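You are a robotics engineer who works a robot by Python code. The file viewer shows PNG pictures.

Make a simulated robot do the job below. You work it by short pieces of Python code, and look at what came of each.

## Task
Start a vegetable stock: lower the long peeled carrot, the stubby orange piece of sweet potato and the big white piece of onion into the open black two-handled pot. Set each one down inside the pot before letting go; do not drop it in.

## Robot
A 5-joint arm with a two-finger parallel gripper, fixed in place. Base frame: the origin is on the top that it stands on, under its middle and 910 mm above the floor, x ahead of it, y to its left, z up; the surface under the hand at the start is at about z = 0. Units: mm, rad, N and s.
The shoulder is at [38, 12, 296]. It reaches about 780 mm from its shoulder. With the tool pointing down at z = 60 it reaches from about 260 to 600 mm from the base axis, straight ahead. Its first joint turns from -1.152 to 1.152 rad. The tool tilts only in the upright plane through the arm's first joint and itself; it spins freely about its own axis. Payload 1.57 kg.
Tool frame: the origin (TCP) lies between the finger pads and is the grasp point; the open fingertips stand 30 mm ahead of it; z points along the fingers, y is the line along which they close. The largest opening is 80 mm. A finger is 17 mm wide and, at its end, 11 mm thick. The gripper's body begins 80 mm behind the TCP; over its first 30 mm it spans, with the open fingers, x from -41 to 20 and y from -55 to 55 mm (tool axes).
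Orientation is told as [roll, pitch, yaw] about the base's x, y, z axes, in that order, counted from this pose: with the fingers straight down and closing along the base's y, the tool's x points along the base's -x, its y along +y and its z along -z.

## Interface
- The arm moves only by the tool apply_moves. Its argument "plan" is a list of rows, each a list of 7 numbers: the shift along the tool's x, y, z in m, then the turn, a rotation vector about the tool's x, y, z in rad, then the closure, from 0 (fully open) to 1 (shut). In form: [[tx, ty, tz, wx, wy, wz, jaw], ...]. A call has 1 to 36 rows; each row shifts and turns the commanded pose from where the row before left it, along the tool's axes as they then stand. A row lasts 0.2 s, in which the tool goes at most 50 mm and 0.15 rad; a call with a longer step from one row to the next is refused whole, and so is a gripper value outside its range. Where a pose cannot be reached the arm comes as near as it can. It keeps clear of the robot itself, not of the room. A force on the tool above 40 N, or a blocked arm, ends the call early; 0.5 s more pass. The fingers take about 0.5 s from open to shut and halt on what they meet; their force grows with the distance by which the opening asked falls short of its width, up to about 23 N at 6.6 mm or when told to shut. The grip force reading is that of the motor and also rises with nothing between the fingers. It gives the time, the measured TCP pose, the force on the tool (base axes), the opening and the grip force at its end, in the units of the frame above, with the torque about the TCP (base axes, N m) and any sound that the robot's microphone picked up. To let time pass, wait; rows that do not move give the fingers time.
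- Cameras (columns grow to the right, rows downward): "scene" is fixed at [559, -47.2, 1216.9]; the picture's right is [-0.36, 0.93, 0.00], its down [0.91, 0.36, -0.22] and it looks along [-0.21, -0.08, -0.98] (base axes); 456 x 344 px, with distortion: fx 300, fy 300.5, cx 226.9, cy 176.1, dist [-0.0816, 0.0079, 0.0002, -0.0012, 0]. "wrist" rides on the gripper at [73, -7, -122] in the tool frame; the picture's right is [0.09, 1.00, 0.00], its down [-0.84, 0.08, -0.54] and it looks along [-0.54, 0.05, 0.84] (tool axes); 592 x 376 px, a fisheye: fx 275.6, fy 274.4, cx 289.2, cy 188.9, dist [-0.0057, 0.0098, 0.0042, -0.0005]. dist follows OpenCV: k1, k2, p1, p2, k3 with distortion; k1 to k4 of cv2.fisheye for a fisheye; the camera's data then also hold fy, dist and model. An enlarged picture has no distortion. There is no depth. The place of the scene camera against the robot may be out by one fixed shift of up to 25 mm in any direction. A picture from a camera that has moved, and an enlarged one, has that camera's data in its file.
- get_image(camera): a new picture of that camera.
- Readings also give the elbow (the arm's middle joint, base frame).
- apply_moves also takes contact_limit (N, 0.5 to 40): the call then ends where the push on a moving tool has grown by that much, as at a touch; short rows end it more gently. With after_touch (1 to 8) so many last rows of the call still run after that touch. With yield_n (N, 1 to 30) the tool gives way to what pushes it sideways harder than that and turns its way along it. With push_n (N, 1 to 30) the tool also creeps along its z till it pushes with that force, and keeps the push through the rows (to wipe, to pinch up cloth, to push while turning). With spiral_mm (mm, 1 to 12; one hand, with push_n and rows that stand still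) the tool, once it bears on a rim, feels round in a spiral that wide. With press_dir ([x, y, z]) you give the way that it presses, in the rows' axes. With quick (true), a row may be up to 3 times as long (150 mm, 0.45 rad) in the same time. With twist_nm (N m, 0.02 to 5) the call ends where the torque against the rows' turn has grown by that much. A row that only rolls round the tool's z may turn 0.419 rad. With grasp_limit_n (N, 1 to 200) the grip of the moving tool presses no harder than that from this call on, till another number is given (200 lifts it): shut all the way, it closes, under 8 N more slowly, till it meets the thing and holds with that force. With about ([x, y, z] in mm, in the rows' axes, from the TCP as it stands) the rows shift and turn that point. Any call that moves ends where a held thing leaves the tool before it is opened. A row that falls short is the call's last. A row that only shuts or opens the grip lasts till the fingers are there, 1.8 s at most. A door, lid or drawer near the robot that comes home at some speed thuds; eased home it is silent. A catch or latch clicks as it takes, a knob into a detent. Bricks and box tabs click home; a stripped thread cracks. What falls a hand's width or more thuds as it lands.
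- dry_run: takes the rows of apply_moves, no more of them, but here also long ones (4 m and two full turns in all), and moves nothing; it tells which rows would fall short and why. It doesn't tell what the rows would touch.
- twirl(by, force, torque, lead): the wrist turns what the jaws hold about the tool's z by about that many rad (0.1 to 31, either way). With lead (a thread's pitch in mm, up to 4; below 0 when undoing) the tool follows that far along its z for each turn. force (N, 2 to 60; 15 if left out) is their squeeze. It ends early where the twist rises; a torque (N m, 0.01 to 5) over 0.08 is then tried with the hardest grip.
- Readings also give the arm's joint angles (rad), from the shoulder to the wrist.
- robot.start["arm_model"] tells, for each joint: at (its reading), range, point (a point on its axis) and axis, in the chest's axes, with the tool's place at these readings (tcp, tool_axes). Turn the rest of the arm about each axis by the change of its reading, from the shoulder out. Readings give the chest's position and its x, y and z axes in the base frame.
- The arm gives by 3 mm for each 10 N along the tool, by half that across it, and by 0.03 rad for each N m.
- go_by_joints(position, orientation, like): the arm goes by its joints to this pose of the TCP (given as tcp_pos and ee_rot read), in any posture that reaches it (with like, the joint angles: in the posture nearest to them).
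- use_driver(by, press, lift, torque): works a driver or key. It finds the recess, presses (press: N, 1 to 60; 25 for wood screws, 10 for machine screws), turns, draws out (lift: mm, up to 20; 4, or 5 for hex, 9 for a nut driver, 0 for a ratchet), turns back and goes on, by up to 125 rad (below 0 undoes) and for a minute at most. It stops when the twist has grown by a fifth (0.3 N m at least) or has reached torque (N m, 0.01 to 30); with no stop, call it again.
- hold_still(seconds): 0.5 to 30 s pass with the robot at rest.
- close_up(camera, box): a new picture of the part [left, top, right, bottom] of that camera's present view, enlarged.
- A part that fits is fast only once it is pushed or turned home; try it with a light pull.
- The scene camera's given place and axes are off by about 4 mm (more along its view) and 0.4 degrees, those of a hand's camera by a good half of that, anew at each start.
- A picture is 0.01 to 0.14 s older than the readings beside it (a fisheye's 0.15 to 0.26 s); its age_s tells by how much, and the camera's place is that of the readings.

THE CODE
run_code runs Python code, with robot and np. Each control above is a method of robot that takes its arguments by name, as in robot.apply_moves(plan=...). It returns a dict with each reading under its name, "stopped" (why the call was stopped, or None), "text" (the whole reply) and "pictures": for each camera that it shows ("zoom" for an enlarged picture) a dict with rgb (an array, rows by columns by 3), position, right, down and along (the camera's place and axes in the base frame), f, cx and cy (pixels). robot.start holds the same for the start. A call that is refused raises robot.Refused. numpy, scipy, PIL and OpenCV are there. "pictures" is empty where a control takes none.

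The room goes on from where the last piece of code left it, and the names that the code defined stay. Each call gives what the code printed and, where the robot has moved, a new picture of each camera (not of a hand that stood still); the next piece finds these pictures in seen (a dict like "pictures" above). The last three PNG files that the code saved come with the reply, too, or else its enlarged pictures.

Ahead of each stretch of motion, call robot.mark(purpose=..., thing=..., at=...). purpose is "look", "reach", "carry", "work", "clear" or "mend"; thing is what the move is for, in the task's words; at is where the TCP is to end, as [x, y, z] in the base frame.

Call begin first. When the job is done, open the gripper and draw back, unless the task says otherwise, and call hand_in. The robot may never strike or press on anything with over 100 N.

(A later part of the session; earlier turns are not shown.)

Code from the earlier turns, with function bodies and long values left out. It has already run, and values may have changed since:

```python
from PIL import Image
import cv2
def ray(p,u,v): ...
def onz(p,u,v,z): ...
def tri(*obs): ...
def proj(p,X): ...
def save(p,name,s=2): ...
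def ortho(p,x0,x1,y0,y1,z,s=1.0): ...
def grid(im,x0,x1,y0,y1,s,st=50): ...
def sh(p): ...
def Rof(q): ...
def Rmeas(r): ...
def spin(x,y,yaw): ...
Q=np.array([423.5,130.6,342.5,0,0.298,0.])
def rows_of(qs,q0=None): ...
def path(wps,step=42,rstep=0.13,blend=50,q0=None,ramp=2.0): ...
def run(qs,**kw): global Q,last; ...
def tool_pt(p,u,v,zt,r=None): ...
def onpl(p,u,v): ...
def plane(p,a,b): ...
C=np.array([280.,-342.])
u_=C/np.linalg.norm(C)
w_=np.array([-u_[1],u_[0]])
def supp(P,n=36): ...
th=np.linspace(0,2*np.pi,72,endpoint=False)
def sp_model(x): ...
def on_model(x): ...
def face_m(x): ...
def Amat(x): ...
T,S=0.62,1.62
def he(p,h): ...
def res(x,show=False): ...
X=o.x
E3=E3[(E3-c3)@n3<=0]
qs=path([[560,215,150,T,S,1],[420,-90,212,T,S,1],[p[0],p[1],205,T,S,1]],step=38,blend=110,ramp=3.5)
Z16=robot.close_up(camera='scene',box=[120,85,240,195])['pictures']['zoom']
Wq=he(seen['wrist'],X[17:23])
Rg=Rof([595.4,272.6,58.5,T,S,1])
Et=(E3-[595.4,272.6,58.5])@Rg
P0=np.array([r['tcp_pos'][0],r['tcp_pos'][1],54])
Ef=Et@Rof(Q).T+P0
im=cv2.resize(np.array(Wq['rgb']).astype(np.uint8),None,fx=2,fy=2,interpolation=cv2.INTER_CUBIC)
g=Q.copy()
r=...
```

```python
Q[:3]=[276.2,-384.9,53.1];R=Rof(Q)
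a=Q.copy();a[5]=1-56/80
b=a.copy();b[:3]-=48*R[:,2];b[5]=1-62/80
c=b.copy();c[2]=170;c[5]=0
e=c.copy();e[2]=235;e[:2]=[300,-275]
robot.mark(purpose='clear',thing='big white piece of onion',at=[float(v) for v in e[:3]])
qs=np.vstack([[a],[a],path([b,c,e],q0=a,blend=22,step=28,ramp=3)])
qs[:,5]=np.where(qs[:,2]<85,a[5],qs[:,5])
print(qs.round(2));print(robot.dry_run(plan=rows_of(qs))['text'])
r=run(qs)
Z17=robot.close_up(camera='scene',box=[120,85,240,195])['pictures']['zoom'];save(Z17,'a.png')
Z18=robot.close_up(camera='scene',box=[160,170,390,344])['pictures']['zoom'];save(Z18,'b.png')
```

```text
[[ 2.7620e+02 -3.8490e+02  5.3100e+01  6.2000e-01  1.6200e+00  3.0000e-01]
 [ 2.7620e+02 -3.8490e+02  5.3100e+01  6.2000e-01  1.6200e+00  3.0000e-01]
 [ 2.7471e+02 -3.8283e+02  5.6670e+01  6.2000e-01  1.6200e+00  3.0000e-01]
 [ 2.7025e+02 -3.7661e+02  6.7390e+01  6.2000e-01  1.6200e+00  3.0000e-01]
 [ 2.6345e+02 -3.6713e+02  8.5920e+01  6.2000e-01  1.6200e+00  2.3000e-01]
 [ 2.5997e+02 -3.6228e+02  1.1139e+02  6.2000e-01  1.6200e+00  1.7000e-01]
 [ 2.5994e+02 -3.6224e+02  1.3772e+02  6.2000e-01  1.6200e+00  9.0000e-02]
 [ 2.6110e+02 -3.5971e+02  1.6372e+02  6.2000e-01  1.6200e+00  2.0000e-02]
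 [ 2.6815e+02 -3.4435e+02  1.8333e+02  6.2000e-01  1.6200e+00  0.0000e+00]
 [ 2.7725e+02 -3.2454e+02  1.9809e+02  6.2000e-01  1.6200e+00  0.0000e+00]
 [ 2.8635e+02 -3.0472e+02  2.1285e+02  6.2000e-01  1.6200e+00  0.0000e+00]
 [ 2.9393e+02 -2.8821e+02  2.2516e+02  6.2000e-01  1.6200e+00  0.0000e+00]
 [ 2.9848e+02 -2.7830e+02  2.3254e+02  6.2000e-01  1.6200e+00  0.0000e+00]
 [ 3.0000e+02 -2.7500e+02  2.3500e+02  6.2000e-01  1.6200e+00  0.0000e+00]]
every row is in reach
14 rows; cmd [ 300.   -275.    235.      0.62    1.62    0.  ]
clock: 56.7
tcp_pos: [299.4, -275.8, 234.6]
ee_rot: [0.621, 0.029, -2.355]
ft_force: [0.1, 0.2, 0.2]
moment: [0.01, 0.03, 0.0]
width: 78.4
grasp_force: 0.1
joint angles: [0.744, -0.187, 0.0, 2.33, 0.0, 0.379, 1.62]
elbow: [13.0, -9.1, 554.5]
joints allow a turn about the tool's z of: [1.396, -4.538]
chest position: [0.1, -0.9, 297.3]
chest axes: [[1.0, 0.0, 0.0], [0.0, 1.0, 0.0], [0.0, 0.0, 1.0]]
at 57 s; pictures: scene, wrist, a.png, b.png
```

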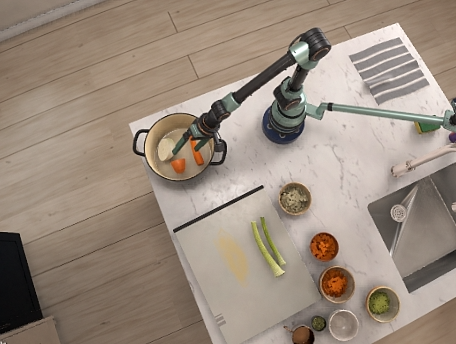

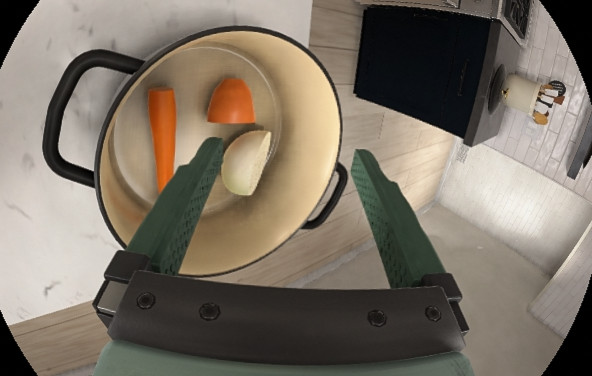

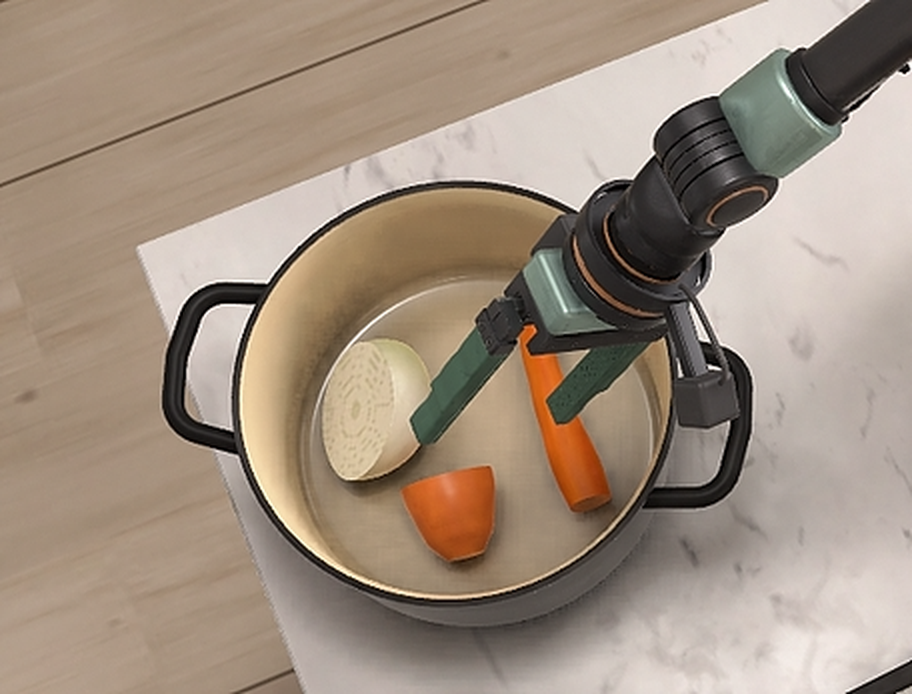

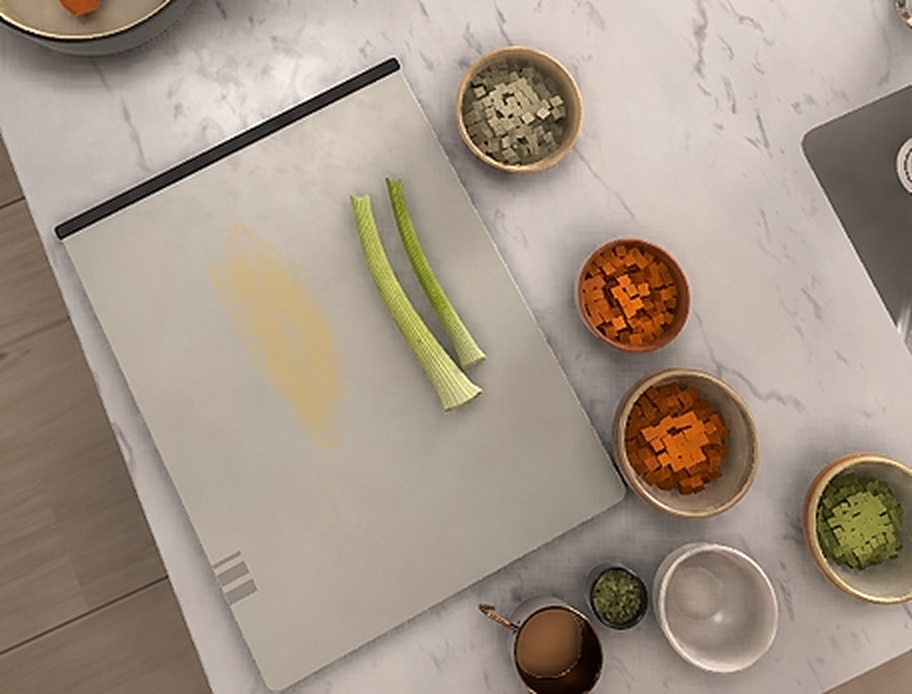

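Request:
hand_in()

```text
Handed in.
```

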